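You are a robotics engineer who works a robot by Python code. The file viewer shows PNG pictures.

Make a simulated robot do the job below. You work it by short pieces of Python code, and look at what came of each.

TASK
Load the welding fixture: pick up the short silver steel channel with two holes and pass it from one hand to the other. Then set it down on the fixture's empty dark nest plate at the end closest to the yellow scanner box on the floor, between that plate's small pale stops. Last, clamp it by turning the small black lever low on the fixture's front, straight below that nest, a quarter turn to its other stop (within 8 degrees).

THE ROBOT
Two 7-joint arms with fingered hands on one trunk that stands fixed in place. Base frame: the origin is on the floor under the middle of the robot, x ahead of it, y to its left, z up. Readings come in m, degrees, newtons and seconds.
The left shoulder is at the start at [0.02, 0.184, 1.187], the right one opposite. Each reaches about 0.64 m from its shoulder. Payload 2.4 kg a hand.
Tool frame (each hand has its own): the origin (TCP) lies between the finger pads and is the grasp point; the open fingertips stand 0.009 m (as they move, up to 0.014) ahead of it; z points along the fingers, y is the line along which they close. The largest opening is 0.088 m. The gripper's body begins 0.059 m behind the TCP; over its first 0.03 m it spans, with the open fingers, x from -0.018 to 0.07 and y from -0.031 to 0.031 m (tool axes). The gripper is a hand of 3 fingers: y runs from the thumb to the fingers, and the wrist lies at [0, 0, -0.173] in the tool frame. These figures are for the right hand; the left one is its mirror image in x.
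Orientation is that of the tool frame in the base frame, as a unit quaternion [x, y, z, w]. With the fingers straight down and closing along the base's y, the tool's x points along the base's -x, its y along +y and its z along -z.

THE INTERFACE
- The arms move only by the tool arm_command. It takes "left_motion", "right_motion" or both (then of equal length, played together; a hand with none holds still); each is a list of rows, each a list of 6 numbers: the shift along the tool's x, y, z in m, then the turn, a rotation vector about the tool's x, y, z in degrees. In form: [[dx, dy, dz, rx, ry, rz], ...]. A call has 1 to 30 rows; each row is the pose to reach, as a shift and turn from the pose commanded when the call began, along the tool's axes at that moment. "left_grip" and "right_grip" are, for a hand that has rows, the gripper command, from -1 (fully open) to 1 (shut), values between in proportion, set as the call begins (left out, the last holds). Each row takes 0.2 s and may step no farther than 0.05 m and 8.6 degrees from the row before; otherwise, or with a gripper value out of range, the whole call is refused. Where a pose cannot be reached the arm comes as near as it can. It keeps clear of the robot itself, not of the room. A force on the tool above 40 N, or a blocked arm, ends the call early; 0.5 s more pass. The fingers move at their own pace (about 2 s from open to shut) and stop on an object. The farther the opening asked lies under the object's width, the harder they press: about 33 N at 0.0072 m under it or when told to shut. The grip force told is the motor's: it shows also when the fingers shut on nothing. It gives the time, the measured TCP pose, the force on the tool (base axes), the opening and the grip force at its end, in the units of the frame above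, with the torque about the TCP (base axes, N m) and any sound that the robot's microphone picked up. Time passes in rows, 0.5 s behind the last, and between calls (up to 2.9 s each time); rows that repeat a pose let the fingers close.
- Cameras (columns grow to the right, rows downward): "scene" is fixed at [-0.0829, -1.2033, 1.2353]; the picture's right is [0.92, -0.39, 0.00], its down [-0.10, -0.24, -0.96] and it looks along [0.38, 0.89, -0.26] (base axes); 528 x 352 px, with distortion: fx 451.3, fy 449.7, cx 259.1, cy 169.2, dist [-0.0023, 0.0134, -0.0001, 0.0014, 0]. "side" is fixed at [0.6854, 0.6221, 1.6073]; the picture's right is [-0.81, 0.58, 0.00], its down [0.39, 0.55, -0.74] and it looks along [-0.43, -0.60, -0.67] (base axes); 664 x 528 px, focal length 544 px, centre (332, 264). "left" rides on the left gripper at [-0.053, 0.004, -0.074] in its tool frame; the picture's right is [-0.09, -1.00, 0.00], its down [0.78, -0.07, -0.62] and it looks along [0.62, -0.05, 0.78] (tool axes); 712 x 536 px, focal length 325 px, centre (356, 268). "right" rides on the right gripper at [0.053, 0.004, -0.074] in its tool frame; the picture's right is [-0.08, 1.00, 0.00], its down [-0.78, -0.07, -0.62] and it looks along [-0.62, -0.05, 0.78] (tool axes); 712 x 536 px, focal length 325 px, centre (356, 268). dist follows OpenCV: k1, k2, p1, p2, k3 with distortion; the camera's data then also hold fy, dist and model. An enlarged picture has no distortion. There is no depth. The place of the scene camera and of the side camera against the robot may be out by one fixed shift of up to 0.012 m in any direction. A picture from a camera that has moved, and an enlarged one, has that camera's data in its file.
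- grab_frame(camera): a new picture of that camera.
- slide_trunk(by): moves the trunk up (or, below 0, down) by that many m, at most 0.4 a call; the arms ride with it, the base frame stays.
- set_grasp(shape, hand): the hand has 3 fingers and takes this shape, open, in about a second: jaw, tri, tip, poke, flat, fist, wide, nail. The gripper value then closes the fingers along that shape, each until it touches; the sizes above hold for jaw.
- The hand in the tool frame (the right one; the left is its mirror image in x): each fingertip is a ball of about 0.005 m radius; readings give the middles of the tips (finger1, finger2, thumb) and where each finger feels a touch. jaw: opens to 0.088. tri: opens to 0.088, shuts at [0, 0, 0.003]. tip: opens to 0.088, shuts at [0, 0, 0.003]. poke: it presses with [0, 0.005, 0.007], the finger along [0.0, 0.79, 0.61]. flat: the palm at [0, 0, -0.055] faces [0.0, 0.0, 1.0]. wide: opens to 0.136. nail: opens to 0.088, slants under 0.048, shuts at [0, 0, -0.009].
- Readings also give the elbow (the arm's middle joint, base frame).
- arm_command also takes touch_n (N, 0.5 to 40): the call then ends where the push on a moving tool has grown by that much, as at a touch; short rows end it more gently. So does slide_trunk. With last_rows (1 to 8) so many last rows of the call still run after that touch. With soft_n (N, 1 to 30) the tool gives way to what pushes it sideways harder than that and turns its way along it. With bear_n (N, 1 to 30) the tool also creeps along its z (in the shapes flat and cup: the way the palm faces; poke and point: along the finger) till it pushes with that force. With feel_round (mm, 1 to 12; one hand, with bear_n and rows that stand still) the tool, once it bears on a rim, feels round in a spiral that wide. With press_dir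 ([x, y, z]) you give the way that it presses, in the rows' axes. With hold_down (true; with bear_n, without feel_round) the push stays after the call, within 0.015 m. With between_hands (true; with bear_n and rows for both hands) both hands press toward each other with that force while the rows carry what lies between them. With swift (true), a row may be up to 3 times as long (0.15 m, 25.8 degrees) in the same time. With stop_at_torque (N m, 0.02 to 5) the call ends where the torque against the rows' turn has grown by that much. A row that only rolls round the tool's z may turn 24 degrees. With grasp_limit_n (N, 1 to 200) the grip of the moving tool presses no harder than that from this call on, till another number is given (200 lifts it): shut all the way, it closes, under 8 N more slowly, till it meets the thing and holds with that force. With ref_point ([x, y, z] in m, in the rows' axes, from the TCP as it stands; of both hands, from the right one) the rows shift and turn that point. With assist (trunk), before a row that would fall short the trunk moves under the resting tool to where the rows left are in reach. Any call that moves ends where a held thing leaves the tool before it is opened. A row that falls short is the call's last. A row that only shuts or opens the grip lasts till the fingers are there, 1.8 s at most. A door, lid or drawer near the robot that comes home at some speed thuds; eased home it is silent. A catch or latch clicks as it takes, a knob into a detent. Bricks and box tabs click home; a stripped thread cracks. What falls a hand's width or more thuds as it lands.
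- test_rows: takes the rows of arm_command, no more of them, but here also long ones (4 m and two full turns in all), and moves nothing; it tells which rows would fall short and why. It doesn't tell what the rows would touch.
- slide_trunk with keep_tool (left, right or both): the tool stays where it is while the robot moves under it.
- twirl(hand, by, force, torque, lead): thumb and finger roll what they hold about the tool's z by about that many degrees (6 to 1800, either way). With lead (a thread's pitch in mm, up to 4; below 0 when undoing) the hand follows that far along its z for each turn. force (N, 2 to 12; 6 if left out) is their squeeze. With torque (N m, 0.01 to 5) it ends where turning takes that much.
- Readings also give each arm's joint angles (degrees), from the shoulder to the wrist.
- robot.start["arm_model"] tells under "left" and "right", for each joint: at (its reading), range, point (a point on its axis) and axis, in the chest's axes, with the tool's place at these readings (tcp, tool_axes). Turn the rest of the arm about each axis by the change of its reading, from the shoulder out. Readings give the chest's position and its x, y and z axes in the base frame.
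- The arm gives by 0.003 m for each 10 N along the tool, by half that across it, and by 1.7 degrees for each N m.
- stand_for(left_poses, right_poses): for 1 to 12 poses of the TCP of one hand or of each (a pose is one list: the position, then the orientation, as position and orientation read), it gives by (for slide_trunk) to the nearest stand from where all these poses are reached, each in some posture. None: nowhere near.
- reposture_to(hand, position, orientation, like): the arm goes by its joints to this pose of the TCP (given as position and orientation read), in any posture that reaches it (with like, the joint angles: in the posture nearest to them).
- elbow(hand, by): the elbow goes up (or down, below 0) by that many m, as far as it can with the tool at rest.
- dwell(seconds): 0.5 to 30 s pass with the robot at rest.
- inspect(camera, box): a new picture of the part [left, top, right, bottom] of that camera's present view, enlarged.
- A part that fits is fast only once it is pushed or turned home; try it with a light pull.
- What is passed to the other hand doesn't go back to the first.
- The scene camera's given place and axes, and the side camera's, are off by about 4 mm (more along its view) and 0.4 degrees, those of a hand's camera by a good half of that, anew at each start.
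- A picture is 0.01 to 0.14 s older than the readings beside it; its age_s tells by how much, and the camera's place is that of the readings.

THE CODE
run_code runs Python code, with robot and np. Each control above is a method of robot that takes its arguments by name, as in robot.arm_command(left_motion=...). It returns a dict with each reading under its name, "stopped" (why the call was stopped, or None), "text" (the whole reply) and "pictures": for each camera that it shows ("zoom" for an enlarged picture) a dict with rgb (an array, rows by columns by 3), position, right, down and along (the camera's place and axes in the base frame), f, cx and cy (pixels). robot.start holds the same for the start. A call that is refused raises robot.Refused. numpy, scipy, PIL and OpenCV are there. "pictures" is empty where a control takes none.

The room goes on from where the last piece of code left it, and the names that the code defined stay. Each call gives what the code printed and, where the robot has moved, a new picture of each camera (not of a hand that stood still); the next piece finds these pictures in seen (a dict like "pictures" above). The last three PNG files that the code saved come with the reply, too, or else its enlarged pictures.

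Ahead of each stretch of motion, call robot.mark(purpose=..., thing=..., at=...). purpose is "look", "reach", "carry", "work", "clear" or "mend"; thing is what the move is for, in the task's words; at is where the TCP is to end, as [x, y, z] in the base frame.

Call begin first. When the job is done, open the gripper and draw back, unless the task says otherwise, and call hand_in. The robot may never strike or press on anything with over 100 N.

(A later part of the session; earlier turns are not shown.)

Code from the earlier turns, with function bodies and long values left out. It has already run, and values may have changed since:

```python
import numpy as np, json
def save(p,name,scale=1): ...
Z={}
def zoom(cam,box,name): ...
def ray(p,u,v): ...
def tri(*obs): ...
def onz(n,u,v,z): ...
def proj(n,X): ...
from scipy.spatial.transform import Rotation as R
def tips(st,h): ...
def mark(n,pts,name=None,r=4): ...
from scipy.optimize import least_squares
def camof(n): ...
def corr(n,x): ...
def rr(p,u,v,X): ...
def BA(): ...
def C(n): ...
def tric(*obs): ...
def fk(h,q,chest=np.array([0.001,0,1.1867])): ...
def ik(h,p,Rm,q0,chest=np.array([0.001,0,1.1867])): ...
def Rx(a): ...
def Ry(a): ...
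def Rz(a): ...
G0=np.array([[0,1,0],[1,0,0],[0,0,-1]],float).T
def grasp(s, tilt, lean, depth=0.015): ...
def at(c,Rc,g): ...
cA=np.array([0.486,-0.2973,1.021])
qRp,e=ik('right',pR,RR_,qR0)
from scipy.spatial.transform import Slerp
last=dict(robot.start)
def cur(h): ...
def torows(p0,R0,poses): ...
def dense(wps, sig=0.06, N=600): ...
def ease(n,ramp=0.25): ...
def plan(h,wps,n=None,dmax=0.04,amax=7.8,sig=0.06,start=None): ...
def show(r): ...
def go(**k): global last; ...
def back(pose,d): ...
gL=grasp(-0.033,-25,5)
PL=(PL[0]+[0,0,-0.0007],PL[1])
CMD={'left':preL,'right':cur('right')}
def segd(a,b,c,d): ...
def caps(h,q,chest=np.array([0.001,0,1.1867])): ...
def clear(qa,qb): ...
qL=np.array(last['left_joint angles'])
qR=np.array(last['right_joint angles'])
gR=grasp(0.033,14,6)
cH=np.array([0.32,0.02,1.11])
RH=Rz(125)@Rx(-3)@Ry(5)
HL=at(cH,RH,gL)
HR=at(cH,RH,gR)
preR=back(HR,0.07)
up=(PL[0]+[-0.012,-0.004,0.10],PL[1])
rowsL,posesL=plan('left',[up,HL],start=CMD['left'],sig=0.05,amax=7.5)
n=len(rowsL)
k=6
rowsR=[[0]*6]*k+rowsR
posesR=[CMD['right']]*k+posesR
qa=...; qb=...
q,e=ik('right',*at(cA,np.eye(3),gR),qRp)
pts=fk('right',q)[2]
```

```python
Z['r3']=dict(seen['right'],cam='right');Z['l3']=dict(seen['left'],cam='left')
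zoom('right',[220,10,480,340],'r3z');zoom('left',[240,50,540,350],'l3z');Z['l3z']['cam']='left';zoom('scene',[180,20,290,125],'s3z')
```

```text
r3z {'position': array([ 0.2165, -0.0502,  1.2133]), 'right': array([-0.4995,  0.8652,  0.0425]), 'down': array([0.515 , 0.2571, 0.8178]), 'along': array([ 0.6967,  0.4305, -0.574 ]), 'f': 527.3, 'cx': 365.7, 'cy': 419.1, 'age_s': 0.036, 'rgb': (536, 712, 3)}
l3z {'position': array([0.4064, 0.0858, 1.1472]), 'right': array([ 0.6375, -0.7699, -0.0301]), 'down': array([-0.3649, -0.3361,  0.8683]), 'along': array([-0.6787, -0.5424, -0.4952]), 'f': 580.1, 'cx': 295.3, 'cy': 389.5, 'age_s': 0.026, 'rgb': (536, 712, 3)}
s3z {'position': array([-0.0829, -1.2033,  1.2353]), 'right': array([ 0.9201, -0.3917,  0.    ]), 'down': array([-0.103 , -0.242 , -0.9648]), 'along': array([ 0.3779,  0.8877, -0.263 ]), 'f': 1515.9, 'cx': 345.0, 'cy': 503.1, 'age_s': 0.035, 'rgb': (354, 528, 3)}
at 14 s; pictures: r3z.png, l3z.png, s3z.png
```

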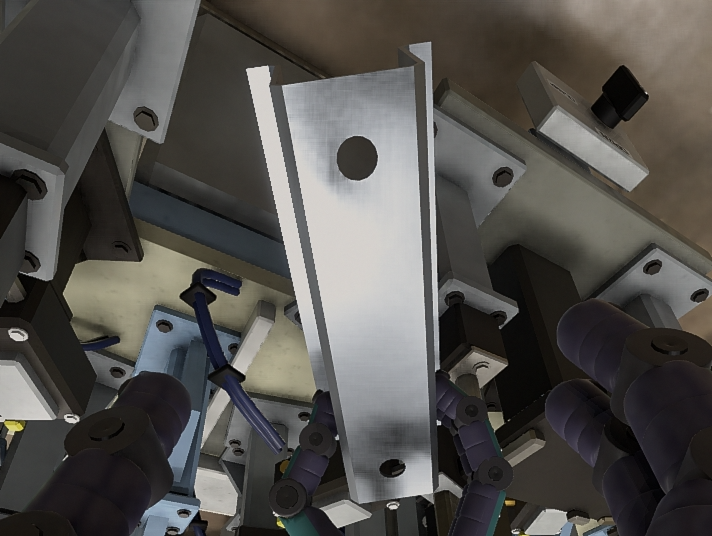

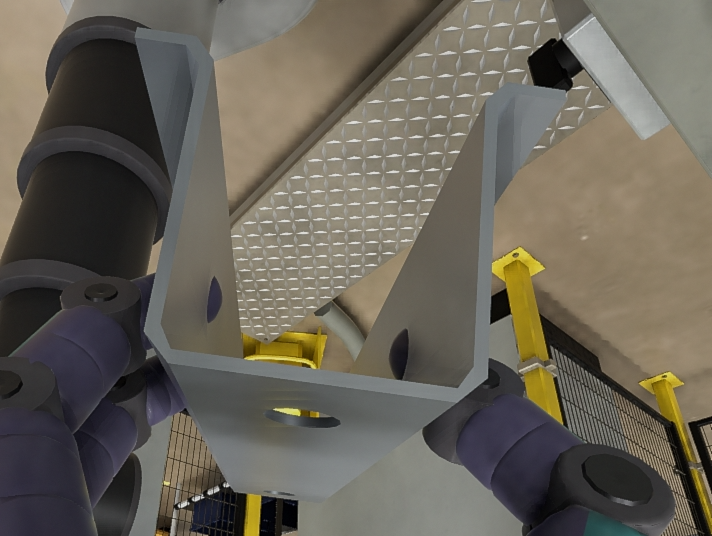

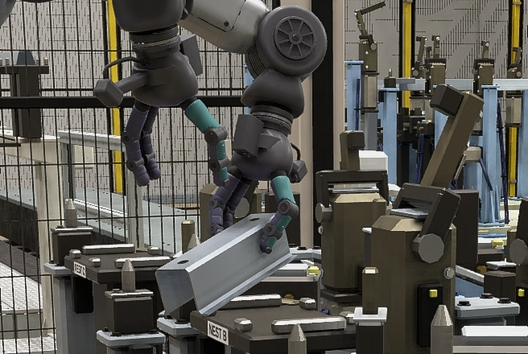

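```python
HLn=0.0695;HH=0.053;TW=0.014;FW=0.025;HT=0.038
M=dict(h1=(0,-HH,0),h2=(0,HH,0),
 t1p=(TW,-HLn,0),t1m=(-TW,-HLn,0),t2p=(TW,HLn,0),t2m=(-TW,HLn,0),
 f1p=(FW,-HLn,-HT),f1m=(-FW,-HLn,-HT),f2p=(FW,HLn,-HT),f2m=(-FW,HLn,-HT))
def pr(p,X):
    r=np.array(X)-p['position']; z=r@p['along']
    return np.array([p['cx']+p['f']*(r@p['right'])/z, p['cy']+p.get('fy',p['f'])*(r@p['down'])/z])
def fitchan(obs,c0,R0):
    def f(x):
        Rc=R0@R.from_rotvec(x[3:]).as_matrix()
        return np.concatenate([rr(C(n),u,v,c0+x[:3]+Rc@np.array(M[k]))*1000 for n,k,u,v in obs])
    s=least_squares(f,np.zeros(6),x_scale=[.001]*3+[.02]*3)
    print('res mm',np.linalg.norm(s.fun.reshape(-1,3),axis=1).round(1))
    return c0+s.x[:3],R0@R.from_rotvec(s.x[3:]).as_matrix()
obsR=[('r3z','h2',357,158),('r3z','h1',392,468),('r3z','t2p',414,67),('r3z','t2m',283,85),('r3z','f2p',431,42),('r3z','f2m',246,68),('r3z','t1m',358,503),('r3z','t1p',432,493)]
obsL=[('l3z','h1',303,417),('l3z','t1p',163,362),('l3z','t1m',461,402),('l3z','f1p',136,37),('l3z','f1m',565,100),('l3z','t2p',236,492),('l3z','t2m',325,501)]
for o in (obsR,obsL,obsR+obsL):
    c3,R3=fitchan(o,cH,RH);print(c3.round(4),R.from_matrix(RH.T@R3).as_rotvec(degrees=True).round(1))
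pl,Rl=cur('left');print('left TCP in channel',R3.T@(pl-c3))
print('tips in channel',(tips(last,'left')-c3)@R3)
print(last['left_moment'])
```

```text
res mm [0.1 0.2 0.3 0.2 0.3 0.2 0.5 0.4]
[0.3158 0.0169 1.1038] [-11.1  -0.7  -0.1]
res mm [0.2 0.7 0.5 0.3 0.4 0.8 0.8]
[0.318  0.0175 1.1029] [-11.7  -0.6   0.3]
res mm [0.4 0.4 1.  0.4 0.9 0.8 0.5 0.9 0.2 0.9 0.9 0.5 0.6 0.3 1.7]
[0.3169 0.0172 1.1023] [-11.6  -0.9   0. ]
left TCP in channel [ 0.00072621 -0.03523136 -0.01435971]
tips in channel [[ 0.01887142 -0.04030222 -0.01993178]
 [ 0.01920261 -0.02691623 -0.01143028]
 [-0.02017146 -0.03360776 -0.01770056]]
[0.03, -0.06, 0.0]
at 14 s; pictures: none, as the robot has not moved
```

```python
r=robot.grab_frame(camera='left');a=r['pictures']['left']['rgb'].astype(float);b=Z['l3']['rgb'].astype(float)
import cv2
print(r.get('clock'),cv2.phaseCorrelate(a[230:340,270:470].mean(2),b[230:340,270:470].mean(2)))
qL=np.array(last['left_joint angles']);qR=np.array(last['right_joint angles'])
for s_,t_ in ((0.0,18),(0.006,16),(0.010,12),(0.010,16),(0.015,12),(0.02,12)):
    g=grasp(s_,t_,7);H=at(c3,R3,g);q,e=ik('right',*H,qR)
    q2,e2=ik('right',*at(cA,np.eye(3),g),qRp);pts=fk('right',q2)[2]
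    print(s_,t_,H[0].round(3),q.round(),round(e,1),clear(qL,q),q2.round(),round(np.linalg.norm(pts[5]-pts[1]),3))
```

```text
None ((-0.026707552575430782, -0.005895987586356455), 0.9922942247183969)
0.0 18 [0.321 0.019 1.088] [156.  -5.  34. 121. -47.  -5. -49.] 0.0 [(np.float64(0.001), 'f', 'f'), (np.float64(0.012), 't', 't'), (np.float64(0.014), 'box', 'box')] [107.   7.  -4.  41. -18. -58.   2.] 0.449
0.006 16 [0.316 0.015 1.086] [155.  -3.  36. 121. -50.  -9. -47.] 0.0 [(np.float64(0.007), 'f', 'f'), (np.float64(0.018), 'box', 'box'), (np.float64(0.018), 't', 't')] [108.   7.  -3.  41. -17. -59.   1.] 0.449
0.01 12 [0.313 0.013 1.085] [150.   3.  41. 119. -57. -20. -44.] 0.0 [(np.float64(0.011), 'f', 'f'), (np.float64(0.016), 'box', 'box'), (np.float64(0.022), 't', 't')] [108.   9.  -0.  41. -15. -59.  -1.] 0.45
0.01 16 [0.313 0.013 1.085] [155.  -3.  35. 122. -49.  -8. -48.] 0.0 [(np.float64(0.011), 'f', 'f'), (np.float64(0.022), 'box', 'box'), (np.float64(0.022), 't', 't')] [108.   7.  -3.  42. -17. -59.   2.] 0.449
0.015 12 [0.309 0.01  1.084] [151.   3.  40. 120. -56. -19. -44.] 0.0 [(np.float64(0.016), 'f', 'f'), (np.float64(0.021), 'box', 'box'), (np.float64(0.027), 't', 't')] [108.   8.  -0.  41. -15. -59.  -0.] 0.449
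0.02 12 [0.305 0.007 1.083] [152.   2.  39. 122. -55. -17. -44.] 0.0 [(np.float64(0.021), 'f', 'f'), (np.float64(0.026), 'box', 'box'), (np.float64(0.032), 't', 't')] [109.   8.  -0.  42. -15. -59.   0.] 0.448
at 14 s; pictures: none, as the robot has not moved
```

```python
gR=grasp(0.013,12,7,depth=0.0155);HR=at(c3,R3,gR)
rows,poses=plan('right',[back(HR,0.04),HR],n=7,start=CMD['right'],sig=0.08)
q=qR.copy()
for p in poses:
    q,e=ik('right',*p,q);print((R3.T@(p[0]-c3)).round(4),clear(qL,q)[0])
t=robot.test_rows(right_motion=rows)['text'];print(t)
if t.startswith('every row'):
    robot.mark(purpose='reach',thing='silver steel channel, in the left hand',at=[float(x) for x in HR[0]])
    r=go(right_motion=rows);CMD['right']=HR
    zoom('scene',[180,20,290,125],'s4z')
```

```text
[-0.006   0.0309  0.0622] (np.float64(0.055), 'box', 'f')
[-0.0056  0.0277  0.0492] (np.float64(0.051), 'box', 'box')
[-0.0052  0.0243  0.0353] (np.float64(0.043), 'f', 'f')
[-0.0043  0.0207  0.0202] (np.float64(0.032), 'f', 'f')
[-0.0025  0.0174  0.0051] (np.float64(0.022), 'f', 'f')
[-0.0008  0.0144 -0.0092] (np.float64(0.016), 'f', 'f')
[-0.      0.013  -0.0155] (np.float64(0.014), 'f', 'f')
every row is in reach
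right fingertips at the last pose, as now bent (base frame): [[0.283, 0.037, 1.079], [0.295, 0.045, 1.086], [0.332, -0.018, 1.08]]
clock: 15.5
left_position: [0.3477, 0.0393, 1.0973]
left_orientation: [-0.295, 0.936, -0.058, -0.182]
left_contact_force: [-0.2, 0.3, -1.8]
left_moment: [0.08, -0.07, 0.02]
left_finger_gap: 0.0293
left_grasp_force: 32.7
left_shape: jaw
left_fingertips: [[-0.0079, 0.0178, 0.0026], [0.0079, 0.0185, 0.0038], [-0.0001, -0.0211, 0.0023]]
left_touch: [[-0.0076, 0.016, 0.0026], [0.0076, 0.0153, 0.0035], [0.0004, -0.0192, 0.0024]]
left_joint angles: [136.7, -13.3, 8.3, 72.9, 21.0, -77.9, 132.5]
left_elbow: [0.1988, 0.126, 1.3383]
right_position: [0.3099, 0.0115, 1.0837]
right_orientation: [-0.299, 0.926, 0.094, 0.212]
right_contact_force: [0.0, 0.9, -0.9]
right_moment: [0.01, -0.04, -0.02]
right_finger_gap: 0.0606
right_grasp_force: 0.1
right_shape: jaw
right_fingertips: [[0.0081, 0.0361, 0.0037], [-0.0086, 0.0357, 0.0035], [0.0001, -0.036, 0.0028]]
right_joint angles: [149.1, 3.9, 41.8, 119.5, -60.4, -20.5, -40.6]
right_elbow: [0.1592, -0.1819, 1.3815]
right joints allow a turn about the tool's z of: [320.0, -140.0]
trunk travel left (down, up): [-0.4, 0.43]
chest position: [0.0012, -0.0001, 1.187]
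chest axes: [[1.0, 0.0, -0.0003], [0.0, 1.0, 0.0], [0.0003, 0.0, 1.0]]
s4z {'position': array([-0.0829, -1.2033,  1.2353]), 'right': array([ 0.9201, -0.3917,  0.    ]), 'down': array([-0.103 , -0.242 , -0.9648]), 'along': array([ 0.3779,  0.8877, -0.263 ]), 'f': 1515.9, 'cx': 345.0, 'cy': 503.1, 'age_s': 0.019, 'rgb': (354, 528, 3)}
at 15 s; pictures: scene, right, side, s4z.png
```

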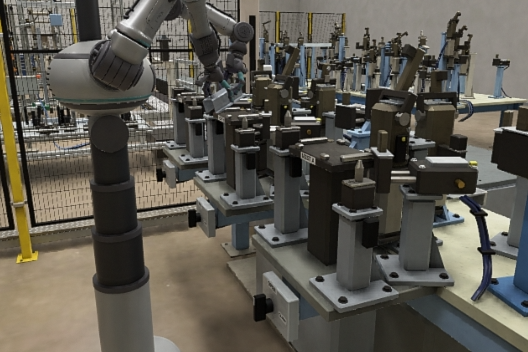

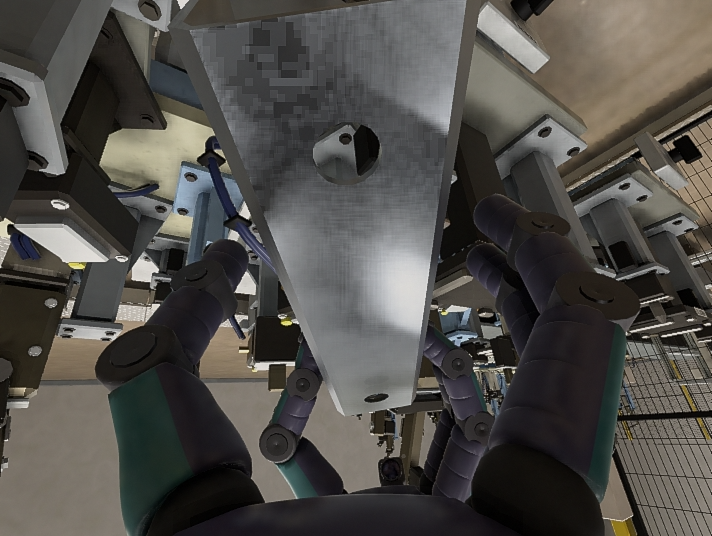

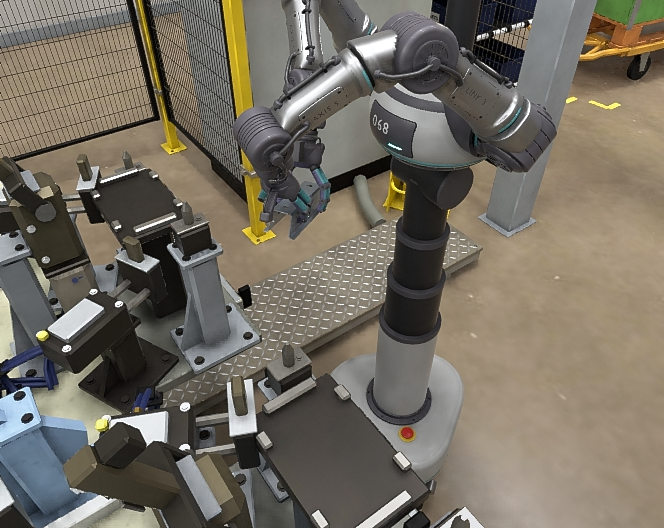

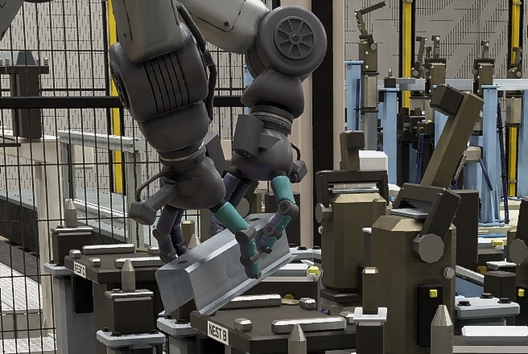

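```python
r=go(right_motion=[[0]*6],right_grip=1)
```

```text
clock: 17.8
left_position: [0.3477, 0.0393, 1.0973]
left_orientation: [-0.295, 0.936, -0.058, -0.182]
left_contact_force: [0.1, -0.7, -1.9]
left_mean force: [-0.03, -0.02, -2.12]
left_moment: [0.05, -0.04, -0.01]
left_finger_gap: 0.0294
left_grasp_force: 33.3
left_shape: jaw
left_fingertips: [[-0.0079, 0.0178, 0.0026], [0.0079, 0.0185, 0.0038], [-0.0001, -0.0211, 0.0023]]
left_touch: [[-0.0081, 0.0167, 0.0029], [0.0087, 0.0164, 0.0032], [0.0004, -0.0193, 0.0018]]
left_joint angles: [136.7, -13.3, 8.3, 72.9, 21.0, -77.9, 132.5]
left_elbow: [0.1988, 0.126, 1.3383]
right_position: [0.31, 0.0115, 1.0838]
right_orientation: [-0.298, 0.926, 0.094, 0.213]
right_contact_force: [1.0, 0.0, 0.8]
right_mean force: [-0.07, 0.21, 0.11]
right_moment: [-0.04, 0.0, 0.0]
right_finger_gap: 0.0293
right_grasp_force: 32.9
right_shape: jaw
right_fingertips: [[0.0082, 0.0192, 0.0033], [-0.0081, 0.0186, 0.0026], [-0.0006, -0.021, 0.0025]]
right_touch: [[0.0082, 0.0164, 0.0023], [-0.0083, 0.0179, 0.0032], [-0.0006, -0.0186, 0.0014]]
right_joint angles: [149.1, 3.8, 41.8, 119.5, -60.4, -20.6, -40.6]
right_elbow: [0.1592, -0.1819, 1.3815]
right joints allow a turn about the tool's z of: [320.0, -140.0]
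trunk travel left (down, up): [-0.4, 0.43]
chest position: [0.0012, -0.0001, 1.187]
chest axes: [[1.0, 0.0, -0.0004], [0.0, 1.0, 0.0], [0.0004, 0.0, 1.0]]
at 18 s; pictures: scene, right, side
```

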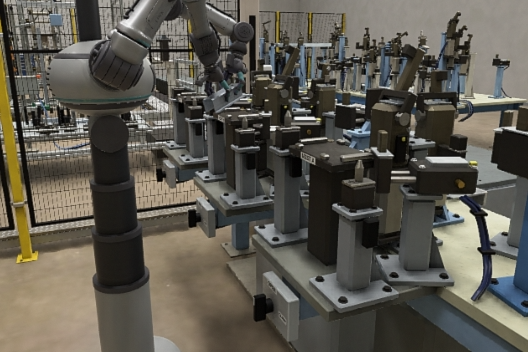

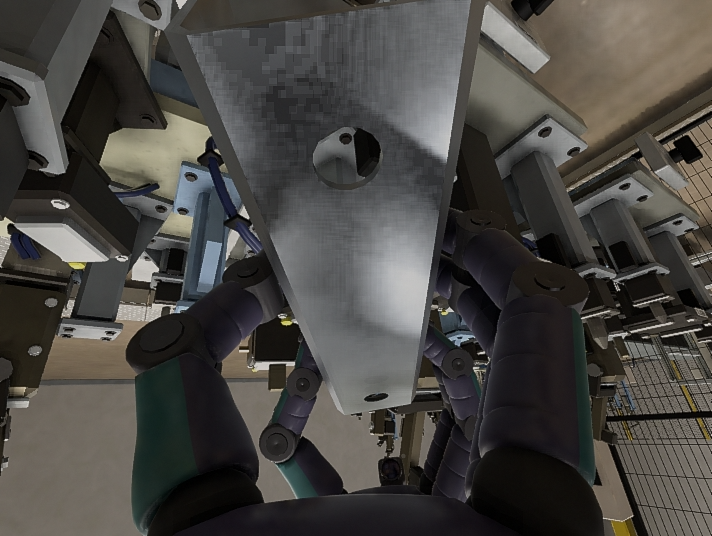

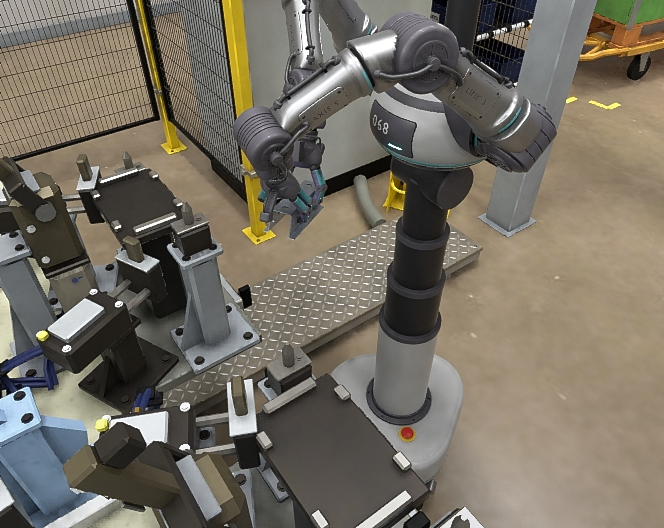

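```python
Z['r5']=dict(seen['right'],cam='right');R5pose=cur('right')
cA=np.array([0.485,-0.2966,1.021])
PR=at(cA,np.eye(3),gR);prePR=(PR[0]+[-0.004,0,0.035],PR[1])
parkL=(np.array([0.24,0.28,1.17]),Rz(95)@Rx(8)@G0)
N=27
rowsL,posesL=plan('left',[back(HL,0.075),parkL],n=15,start=CMD['left'],sig=0.06)
rowsL=rowsL+[rowsL[-1]]*(N-15);posesL=posesL+[posesL[-1]]*(N-15)
k=4
midR=at(np.array([0.375,-0.19,1.125]),Rz(50)@Rx(-5),gR)
overR=(PR[0]+[-0.015,0,0.085],Rz(4)@PR[1])
rowsR,posesR=plan('right',[midR,overR,prePR],n=N-k,start=CMD['right'],sig=0.05)
rowsR=[[0]*6]*k+rowsR;posesR=[CMD['right']]*k+posesR
qa=np.array(last['left_joint angles']);qb=np.array(last['right_joint angles'])
def chan_from(pose,g): Rc=pose[1]@g[1].T; return pose[0]-Rc@g[0],Rc
MM=np.array(list(M.values()))
prev=CMD['right']
for a,b in zip(posesL,posesR):
    qa,e1=ik('left',*a,qa);qb,e2=ik('right',*b,qb)
    c,Rc=chan_from(b,gR);X=c+MM@Rc.T
    dp=segd(np.array([.4506,-.133,.9]),np.array([.4506,-.133,1.061]),c+Rc@[0,-.07,-.02],c+Rc@[0,.07,-.02])
    print(a[0].round(3),b[0].round(3),qb.round(),round(e1+e2,1),clear(qa,qb)[0],'pin',round(dp,3),'low',X[:,2].min().round(3),'step',np.degrees(R.from_matrix(prev[1].T@b[1]).magnitude()).round(1));prev=b
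print(robot.test_rows(left_motion=rowsL,right_motion=rowsR)['text'])
print(robot.test_rows(left_motion=rowsL+[rowsL[-1]],right_motion=rowsR+torows(*CMD['right'],[(PR[0]-[0,0,0.003],PR[1])]))['text'])
```

```text
[0.35  0.039 1.102] [0.311 0.011 1.084] [149.   4.  42. 119. -60. -21. -41.] 0.0 (np.float64(0.018), 'f', 'f') pin 0.2 low 1.046 step 0.0
[0.355 0.043 1.116] [0.311 0.011 1.084] [149.   4.  42. 119. -60. -21. -41.] 0.0 (np.float64(0.029), 'f', 'f') pin 0.2 low 1.046 step 0.0
[0.361 0.048 1.137] [0.311 0.011 1.084] [149.   4.  42. 119. -60. -21. -41.] 0.0 (np.float64(0.046), 'f', 'box') pin 0.2 low 1.046 step 0.0
[0.365 0.06  1.159] [0.311 0.011 1.084] [149.   4.  42. 119. -60. -21. -41.] 0.0 (np.float64(0.051), 't', 'box') pin 0.2 low 1.046 step 0.0
[0.355 0.083 1.166] [0.311 0.009 1.084] [149.   4.  42. 120. -60. -21. -40.] 0.0 (np.float64(0.056), 't', 'box') pin 0.198 low 1.047 step 0.9
[0.341 0.106 1.167] [0.313 0.002 1.085] [150.   4.  40. 120. -60. -21. -39.] 0.0 (np.float64(0.072), 't', 'box') pin 0.19 low 1.048 step 2.7
[0.328 0.129 1.168] [ 0.316 -0.009  1.087] [151.   5.  39. 121. -59. -21. -37.] 0.0 (np.float64(0.091), 't', 'f') pin 0.176 low 1.05 step 4.3
[0.315 0.151 1.168] [ 0.32  -0.023  1.088] [153.   6.  36. 121. -57. -21. -34.] 0.0 (np.float64(0.114), 't', 'f') pin 0.156 low 1.052 step 5.6
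[0.302 0.174 1.168] [ 0.325 -0.04   1.09 ] [154.   6.  34. 122. -56. -22. -31.] 0.0 (np.float64(0.145), 't', 'f') pin 0.132 low 1.055 step 6.4
[0.288 0.197 1.169] [ 0.33  -0.057  1.093] [155.   7.  31. 122. -54. -23. -29.] 0.0 (np.float64(0.181), 't', 'f') pin 0.107 low 1.058 step 6.8
[0.275 0.22  1.169] [ 0.335 -0.074  1.095] [156.   8.  29. 121. -52. -24. -26.] 0.0 (np.float64(0.219), 't', 'f') pin 0.083 low 1.062 step 6.8
[0.262 0.242 1.169] [ 0.34  -0.092  1.097] [157.   9.  26. 121. -50. -26. -24.] 0.0 (np.float64(0.257), 't', 'wrist') pin 0.064 low 1.065 step 6.8
[0.25  0.262 1.17 ] [ 0.345 -0.109  1.099] [157.   9.  24. 120. -48. -28. -22.] 0.0 (np.float64(0.279), 'up', 'up') pin 0.054 low 1.068 step 6.8
[0.243 0.275 1.17 ] [ 0.35  -0.127  1.101] [158.  10.  21. 118. -47. -30. -20.] 0.0 (np.float64(0.278), 'up', 'up') pin 0.056 low 1.071 step 6.8
[0.24 0.28 1.17] [ 0.355 -0.144  1.104] [158.  11.  19. 116. -45. -33. -18.] 0.0 (np.float64(0.278), 'up', 'up') pin 0.07 low 1.074 step 6.8
[0.24 0.28 1.17] [ 0.361 -0.161  1.106] [157.  11.  17. 114. -43. -35. -16.] 0.0 (np.float64(0.278), 'up', 'up') pin 0.085 low 1.077 step 6.8
[0.24 0.28 1.17] [ 0.368 -0.178  1.107] [156.  12.  15. 110. -41. -37. -14.] 0.0 (np.float64(0.278), 'up', 'up') pin 0.097 low 1.079 step 6.8
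[0.24 0.28 1.17] [ 0.38  -0.194  1.106] [154.  12.  13. 106. -39. -40. -12.] 0.0 (np.float64(0.278), 'up', 'up') pin 0.102 low 1.079 step 6.8
[0.24 0.28 1.17] [ 0.394 -0.209  1.104] [150.  12.  11. 100. -37. -43. -10.] 0.0 (np.float64(0.278), 'up', 'up') pin 0.099 low 1.077 step 6.8
[0.24 0.28 1.17] [ 0.409 -0.224  1.101] [146.  12.  10.  93. -35. -46.  -8.] 0.0 (np.float64(0.278), 'up', 'up') pin 0.089 low 1.075 step 6.8
[0.24 0.28 1.17] [ 0.424 -0.239  1.098] [142.  12.   9.  85. -33. -49.  -6.] 0.0 (np.float64(0.278), 'up', 'up') pin 0.08 low 1.074 step 6.8
[0.24 0.28 1.17] [ 0.44  -0.254  1.095] [137.  13.   8.  76. -31. -53.  -4.] 0.0 (np.float64(0.278), 'up', 'up') pin 0.078 low 1.071 step 6.8
[0.24 0.28 1.17] [ 0.454 -0.268  1.091] [132.  13.   7.  66. -29. -58.  -2.] 0.0 (np.float64(0.278), 'up', 'up') pin 0.083 low 1.067 step 6.4
[0.24 0.28 1.17] [ 0.467 -0.278  1.078] [125.  13.   7.  57. -27. -61.  -0.] 0.0 (np.float64(0.278), 'up', 'up') pin 0.09 low 1.055 step 5.6
[0.24 0.28 1.17] [ 0.476 -0.282  1.058] [119.  12.   7.  50. -26. -62.   1.] 0.0 (np.float64(0.278), 'up', 'up') pin 0.095 low 1.036 step 3.5
[0.24 0.28 1.17] [ 0.48  -0.283  1.045] [116.  12.   7.  47. -26. -62.   2.] 0.0 (np.float64(0.278), 'up', 'up') pin 0.098 low 1.023 step 1.6
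[0.24 0.28 1.17] [ 0.481 -0.284  1.04 ] [115.  12.   7.  45. -25. -63.   3.] 0.0 (np.float64(0.278), 'up', 'up') pin 0.098 low 1.018 step 0.5
every row is in reach
left fingertips at the last pose, as now bent (base frame): [[0.246, 0.3, 1.167], [0.23, 0.299, 1.169], [0.241, 0.26, 1.169]]
right fingertips at the last pose, as now bent (base frame): [[0.499, -0.277, 1.039], [0.498, -0.293, 1.042], [0.459, -0.285, 1.037]]
every row is in reach
left fingertips at the last pose, as now bent (base frame): [[0.246, 0.3, 1.167], [0.23, 0.299, 1.169], [0.241, 0.26, 1.169]]
right fingertips at the last pose, as now bent (base frame): [[0.503, -0.277, 1.001], [0.502, -0.293, 1.004], [0.463, -0.285, 0.999]]
at 18 s; pictures: scene, side
```

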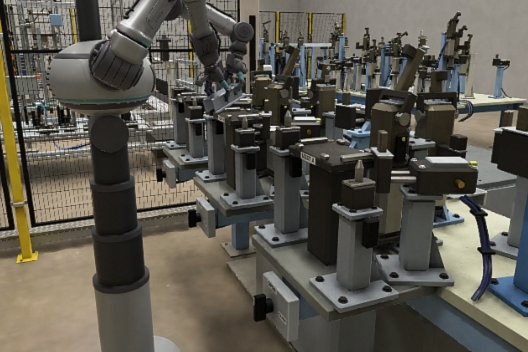

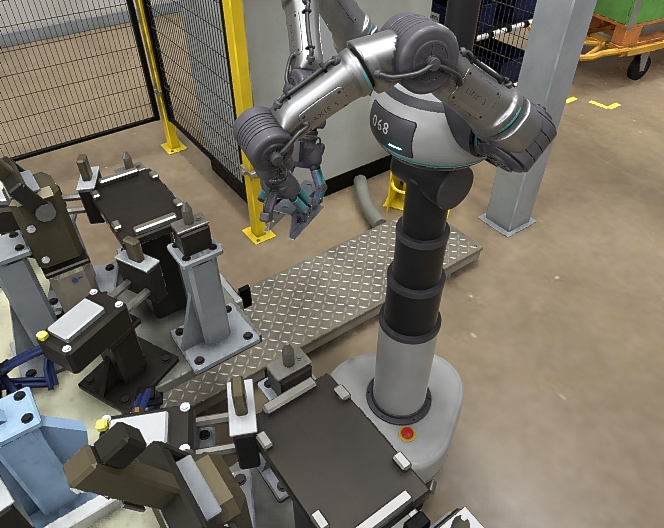

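```python
robot.mark(purpose='clear',thing='silver steel channel, passed to the right hand',at=[float(x) for x in HL[0]])
r=go(left_motion=[[0]*6],left_grip=-0.6)
if r['stopped'] is None and r['left_finger_gap']>0.06 and 0.026<r['right_finger_gap']<0.033 and len(r.get('right_touch',[]))==3:
    robot.mark(purpose='carry',thing='silver steel channel, to the empty nest plate',at=[float(x) for x in PR[0]])
    r=go(left_motion=rowsL,right_motion=rowsR,left_grip=-1)
    CMD['left']=parkL;CMD['right']=prePR
```

```text
clock: 19.6
left_position: [0.3481, 0.0394, 1.0973]
left_orientation: [-0.296, 0.936, -0.058, -0.183]
left_contact_force: [-0.2, 0.5, 0.3]
left_mean force: [-0.12, 0.16, -0.53]
left_moment: [-0.02, -0.01, 0.0]
left_finger_gap: 0.0706
left_grasp_force: 0.0
left_shape: jaw
left_fingertips: [[-0.0078, 0.0399, 0.0034], [0.008, 0.039, 0.004], [0.0004, -0.0409, 0.0033]]
left_joint angles: [136.5, -13.2, 8.3, 72.6, 21.0, -78.0, 132.5]
left_elbow: [0.1958, 0.1254, 1.3361]
right_position: [0.3099, 0.0116, 1.0833]
right_orientation: [-0.298, 0.926, 0.094, 0.212]
right_contact_force: [-0.4, 0.1, 0.6]
right_mean force: [0.21, -0.11, 0.09]
right_moment: [0.0, 0.0, 0.03]
right_finger_gap: 0.0293
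right_grasp_force: 33.5
right_shape: jaw
right_fingertips: [[0.0082, 0.0192, 0.0033], [-0.0081, 0.0186, 0.0026], [-0.0006, -0.021, 0.0025]]
right_touch: [[0.0085, 0.0156, 0.0032], [-0.008, 0.0172, 0.0038], [-0.0003, -0.0189, 0.0022]]
right_joint angles: [149.0, 3.8, 41.8, 119.5, -60.4, -20.5, -40.6]
right_elbow: [0.1592, -0.1819, 1.3815]
left joints allow a turn about the tool's z of: [350.0, -50.0]
trunk travel left (down, up): [-0.4, 0.43]
chest position: [0.0012, -0.0001, 1.187]
chest axes: [[1.0, 0.0, -0.0004], [0.0, 1.0, 0.0], [0.0004, 0.0, 1.0]]
clock: 25.7
left_position: [0.2386, 0.281, 1.1715]
left_orientation: [-0.044, 0.997, -0.001, -0.067]
left_contact_force: [0.1, -0.5, 0.2]
left_moment: [0.0, -0.03, -0.02]
left_finger_gap: 0.0882
left_grasp_force: 0.0
left_shape: jaw
left_fingertips: [[-0.0081, 0.0491, 0.0041], [0.0079, 0.0498, 0.0043], [0.0, -0.0505, 0.0024]]
left_joint angles: [169.7, -6.3, -29.9, 110.7, 7.8, -70.7, 62.6]
left_elbow: [0.0843, 0.1693, 1.4178]
right_position: [0.4797, -0.2849, 1.041]
right_orientation: [0.707, 0.697, -0.031, 0.117]
right_contact_force: [0.0, -0.1, -2.2]
right_moment: [0.03, -0.01, -0.02]
right_finger_gap: 0.0293
right_grasp_force: 32.8
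right_shape: jaw
right_fingertips: [[0.0074, 0.0184, 0.0028], [-0.0081, 0.0186, 0.0026], [-0.0006, -0.021, 0.0025]]
right_touch: [[0.0083, 0.0161, 0.0026], [-0.0069, 0.0178, 0.0032], [-0.0009, -0.0195, 0.0019]]
right_joint angles: [114.9, 11.5, 6.4, 45.6, -24.4, -62.4, 2.4]
right_elbow: [0.2448, -0.2313, 1.26]
left joints allow a turn about the tool's z of: [230.0, -130.0]
right joints allow a turn about the tool's z of: [190.0, -180.0]
trunk travel left (down, up): [-0.4, 0.43]
chest position: [0.0013, -0.0002, 1.1865]
chest axes: [[1.0, 0.0, -0.0004], [0.0, 1.0, 0.0001], [0.0004, -0.0001, 1.0]]
at 26 s; pictures: scene, right, left, side
```

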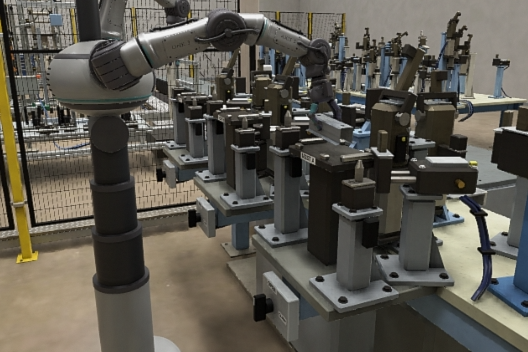

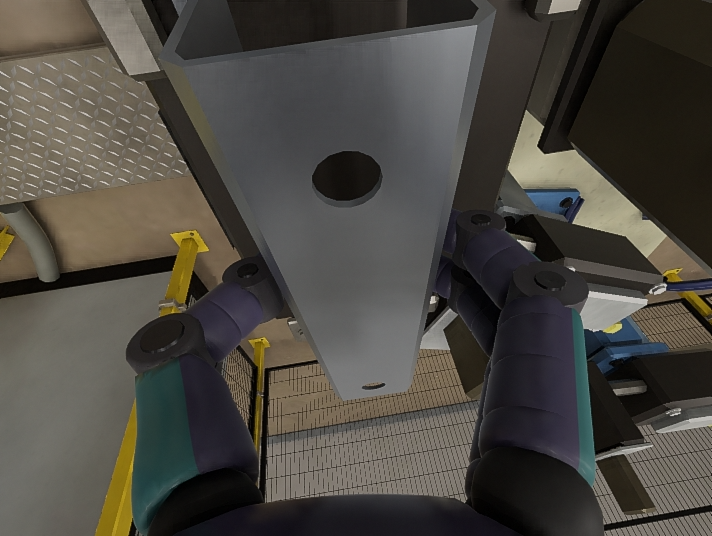

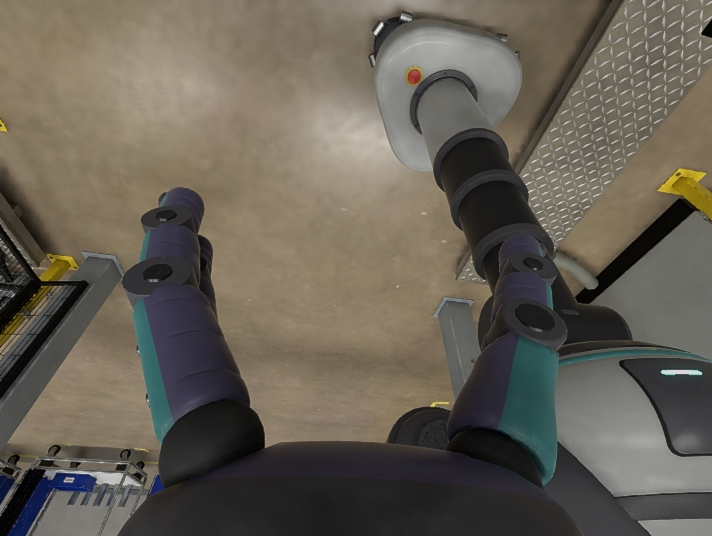

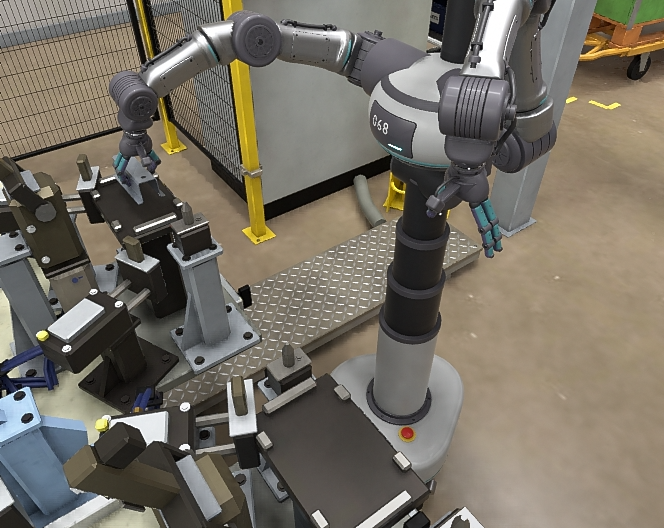

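```python
Z['r6']=dict(seen['right'],cam='right')
zoom('scene',[285,85,385,175],'s6z');zoom('side',[85,135,205,250],'d6z')
obs=[('r6','h2',347,177),('r6','h1',373,385),('r6','t2m',185,66),('r6','t2p',478,24),('r6','t1m',343,400),('r6','t1p',408,392)]
c6,R6=fitchan(obs,cA+[0,0,0.035],np.eye(3));print(c6.round(4),R.from_matrix(R6).as_rotvec(degrees=True).round(1))
MM=np.array(list(M.values()))
mark(C('s6z'),c6+MM@R6.T,'s6z');mark(C('d6z'),c6+MM@R6.T,'d6z')
```

```text
s6z {'position': array([-0.0829, -1.2033,  1.2353]), 'right': array([ 0.9201, -0.3917,  0.    ]), 'down': array([-0.103 , -0.242 , -0.9648]), 'along': array([ 0.3779,  0.8877, -0.263 ]), 'f': 1770.9, 'cx': -33.5, 'cy': 331.4, 'age_s': 0.044, 'rgb': (354, 528, 3)}
d6z {'position': array([0.6854, 0.6221, 1.6073]), 'right': array([-0.8135,  0.5816,  0.    ]), 'down': array([ 0.3912,  0.5471, -0.74  ]), 'along': array([-0.4304, -0.602 , -0.6726]), 'f': 2495.5, 'cx': 1190.6, 'cy': 592.3, 'age_s': 0.027, 'rgb': (528, 664, 3)}
res mm [0.3 0.5 0.3 0.2 0.5 0.8]
[ 0.4798 -0.2998  1.0576] [ 4.9 -2.7  0.3]
at 26 s; pictures: s6z.png, d6z.png
```

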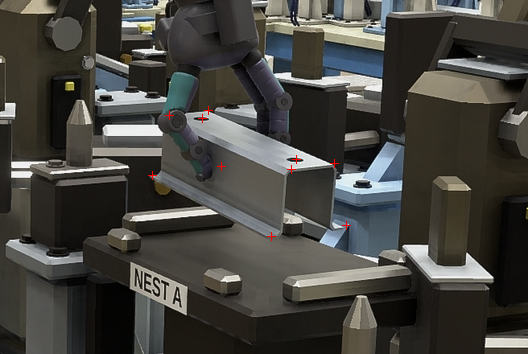

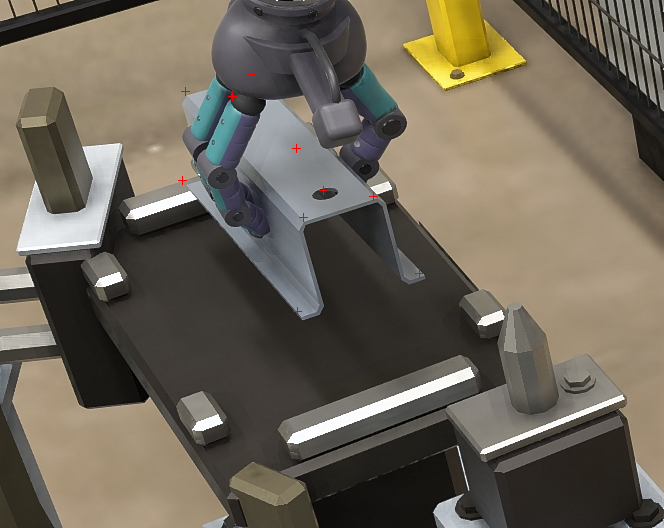

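```python
obs2=obs+[('d6z','h2',325,193),('d6z','f2p',303,319),('d6z','f2m',424,277),('d6z','f1p',187,186),('s6z','f1m',272,237),('s6z','f1p',346,228),('s6z','f2m',153,178),('s6z','h1',296,160)]
c6,R6=fitchan(obs2,c6,R6);print(c6.round(4),R.from_matrix(R6).as_rotvec(degrees=True).round(1))
pr_,Rr_=cur('right');gR2=(R6.T@(pr_-c6),R6.T@Rr_);print(gR2[0])
cA=np.array([0.485,-0.2966,1.0205])
PR=at(cA,np.eye(3),gR2);print(PR[0])
q,e=ik('right',*PR,np.array(last['right_joint angles']));pts=fk('right',q)[2];print(q.round(),e,np.linalg.norm(pts[5]-pts[1]))
dz=lambda pose,z:(pose[0]+[0,0,z],pose[1])
poses=[]
p0,R0=CMD['right'];sl=Slerp([0,1],R.from_matrix([R0,PR[1]]))
for f_,z in ((0.25,0.030),(0.6,0.021),(0.9,0.013),(1,0.008),(1,0.004),(1,0.001),(1,-0.0015),(1,-0.004)):
    p=p0+(PR[0]-p0)*f_;p[2]=PR[0][2]+z;poses.append((p,sl(f_).as_matrix()))
rows=torows(*CMD['right'],poses);print(robot.test_rows(right_motion=rows)['text'])
```

```text
res mm [0.5 0.5 0.7 1.2 0.7 1.3 0.6 1.3 1.1 2.  0.5 0.5 0.9 0.9]
[ 0.4799 -0.3     1.0563] [ 4.4 -1.1  0.5]
[-0.00036478  0.01393834 -0.01644484]
[ 0.48463522 -0.28266166  1.00405516]
[107.   8.   5.  41. -26. -61.   5.] 0.0010400421433793868 0.44976951669783233
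every row is in reach
right fingertips at the last pose, as now bent (base frame): [[0.501, -0.277, 0.997], [0.502, -0.292, 1.002], [0.462, -0.284, 0.996]]
at 26 s; pictures: scene, side
```

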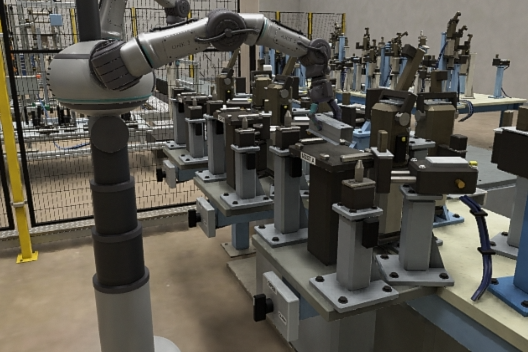

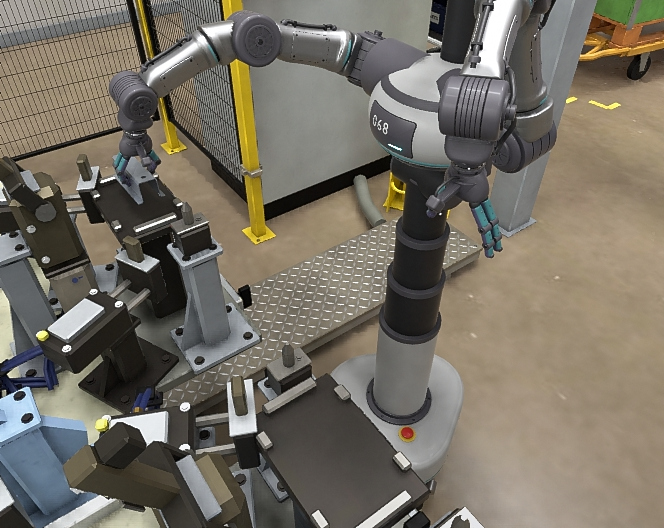

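```python
poses=[(p+np.array([0.002,0,0])*min(1,(i+1)/3),Rm) for i,(p,Rm) in enumerate(poses)]
rows=torows(*CMD['right'],poses)
r=go(right_motion=rows,touch_n=4)
print(r['stopped'])
zoom('scene',[285,95,385,185],'s7z');zoom('side',[85,145,205,260],'d7z')
```

```text
clock: 28.4
left_position: [0.2384, 0.2812, 1.1714]
left_orientation: [-0.044, 0.997, -0.001, -0.067]
left_contact_force: [-0.1, -0.6, -0.3]
left_moment: [0.01, -0.02, 0.0]
left_finger_gap: 0.0882
left_grasp_force: 0.0
left_shape: jaw
left_fingertips: [[-0.0081, 0.0491, 0.0041], [0.0079, 0.0498, 0.0043], [0.0, -0.0505, 0.0024]]
left_joint angles: [169.7, -6.3, -29.9, 110.7, 7.8, -70.7, 62.6]
left_elbow: [0.0843, 0.1693, 1.4178]
right_position: [0.4856, -0.2825, 1.0035]
right_orientation: [0.704, 0.694, -0.065, 0.136]
right_contact_force: [0.3, 0.0, -0.9]
right_moment: [0.03, 0.0, 0.01]
right_finger_gap: 0.0291
right_grasp_force: 33.0
right_shape: jaw
right_fingertips: [[0.0074, 0.0184, 0.0028], [-0.0081, 0.0186, 0.0026], [-0.0006, -0.021, 0.0025]]
right_touch: [[0.0074, 0.0155, 0.0034], [-0.0068, 0.0169, 0.0034], [-0.0001, -0.0193, 0.0021]]
right_joint angles: [106.6, 8.4, 4.6, 39.2, -25.4, -61.7, 4.7]
right_elbow: [0.2569, -0.2183, 1.2281]
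right joints allow a turn about the tool's z of: [180.0, -180.0]
trunk travel left (down, up): [-0.4, 0.43]
chest position: [0.0011, -0.0001, 1.1865]
chest axes: [[1.0, 0.0, -0.0003], [0.0, 1.0, 0.0], [0.0003, 0.0, 1.0]]
stopped in row 8 (right hand): the force on the tool changed by as much as was asked; the commanded pose now lies on the row's line, as far along as the tool got
stopped in row 8 (right hand): the force on the tool changed by as much as was asked; the commanded pose now lies on the row's line, as far along as the tool got
s7z {'position': array([-0.0829, -1.2033,  1.2353]), 'right': array([ 0.9201, -0.3917,  0.    ]), 'down': array([-0.103 , -0.242 , -0.9648]), 'along': array([ 0.3779,  0.8877, -0.263 ]), 'f': 1769.2, 'cx': -33.2, 'cy': 291.9, 'age_s': 0.042, 'rgb': (354, 528, 3)}
d7z {'position': array([0.6854, 0.6221, 1.6073]), 'right': array([-0.8135,  0.5816,  0.    ]), 'down': array([ 0.3912,  0.5471, -0.74  ]), 'along': array([-0.4304, -0.602 , -0.6726]), 'f': 2495.5, 'cx': 1190.6, 'cy': 546.4, 'age_s': 0.025, 'rgb': (528, 664, 3)}
at 28 s; pictures: scene, right, side, s7z.png, d7z.png
```

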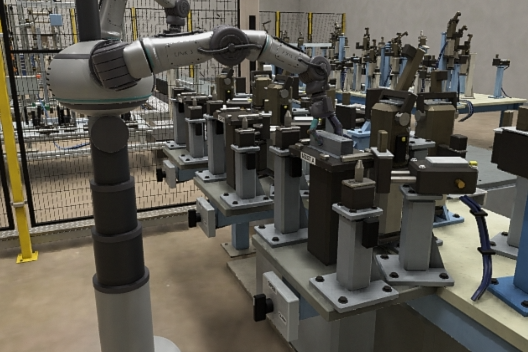

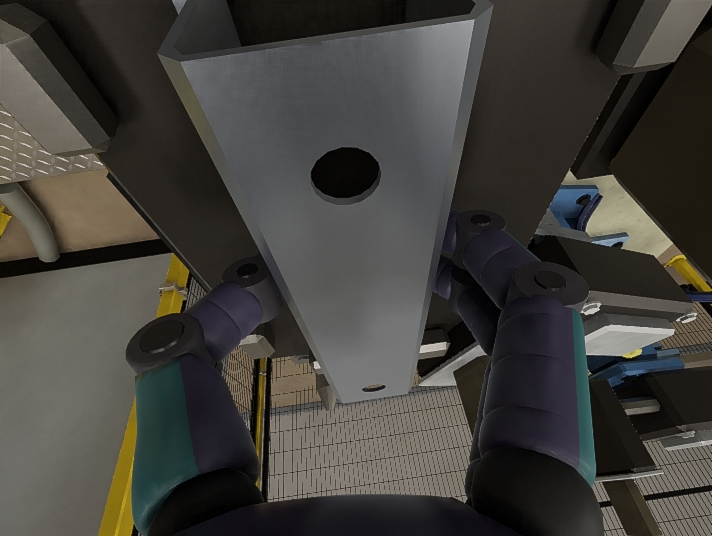

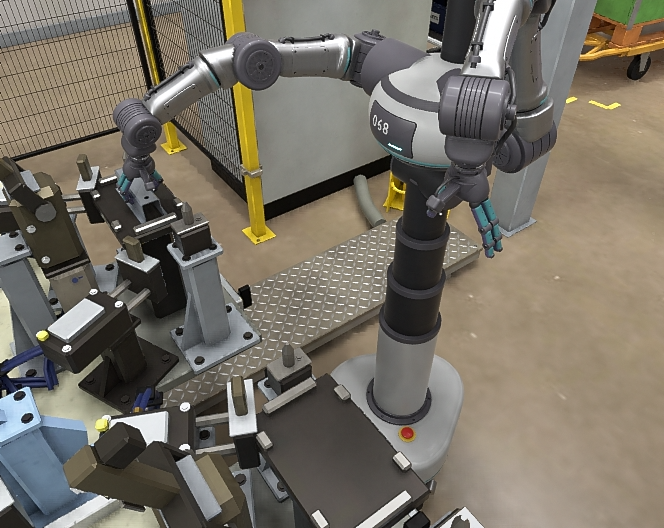

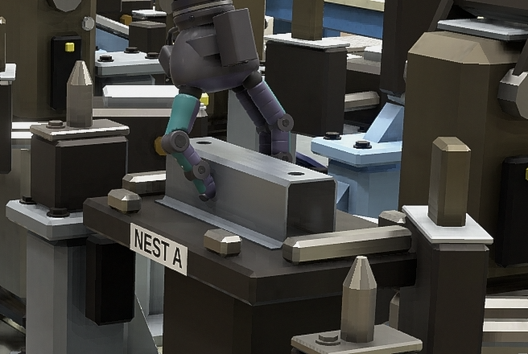

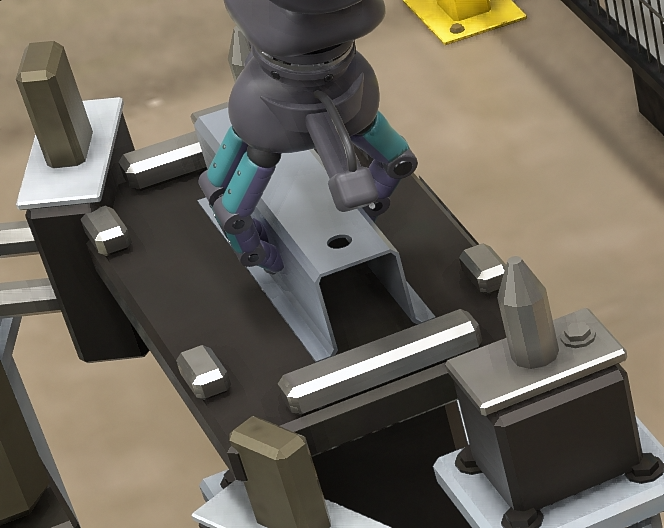

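```python
zoom('scene',[246,285,286,329],'s_lev2')
def ony(n,u,v,y):
    o,d=ray(C(n),u,v); return (o+d*(y-o[1])/d[1]).round(4)
print([ony('z_lever',u,v,-0.304) for u,v in [(163,162),(197,157),(163,249),(197,243)]])
print([onz(C('r_lever'),u,v,0.638) for u,v in [(328,137),(360,134),(340,236),(372,232)]])
print([onz(C('d_lever'),u,v,0.638) for u,v in [(326,233),(391,203),(407,218),(337,250)]])
print('panel',tric(('z_lever',190,80),('r_lever',570,325),('d_lever',340,329)),tric(('z_lever',277,179),('r_lever',55,372)))
print('pointer',tric(('z_lever',156,167),('r_lever',346,117)))
```

```text
s_lev2 {'position': array([-0.0829, -1.2033,  1.2353]), 'right': array([ 0.9201, -0.3917,  0.    ]), 'down': array([-0.103 , -0.242 , -0.9648]), 'along': array([ 0.3779,  0.8877, -0.263 ]), 'f': 3615.7, 'cx': 209.2, 'cy': -930.9, 'age_s': 0.042, 'rgb': (354, 528, 3)}
[array([ 0.2858, -0.304 ,  0.6392]), array([ 0.3117, -0.304 ,  0.637 ]), array([ 0.2854, -0.304 ,  0.5696]), array([ 0.3118, -0.304 ,  0.5675])]
[array([ 0.2873, -0.3004,  0.638 ]), array([ 0.2874, -0.2916,  0.638 ]), array([ 0.3103, -0.3016,  0.638 ]), array([ 0.3101, -0.2926,  0.638 ])]
[array([ 0.3091, -0.3021,  0.638 ]), array([ 0.2866, -0.3021,  0.638 ]), array([ 0.2859, -0.2935,  0.638 ]), array([ 0.3099, -0.2937,  0.638 ])]
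panel (array([ 0.3339, -0.2403,  0.6616]), [0.7, 1.4, 1.3]) (array([ 0.3342, -0.3837,  0.6593]), [0.5, 0.5])
pointer (array([ 0.2838, -0.2957,  0.6311]), [0.0, 0.0])
at 28 s; pictures: s_lev2.png
```

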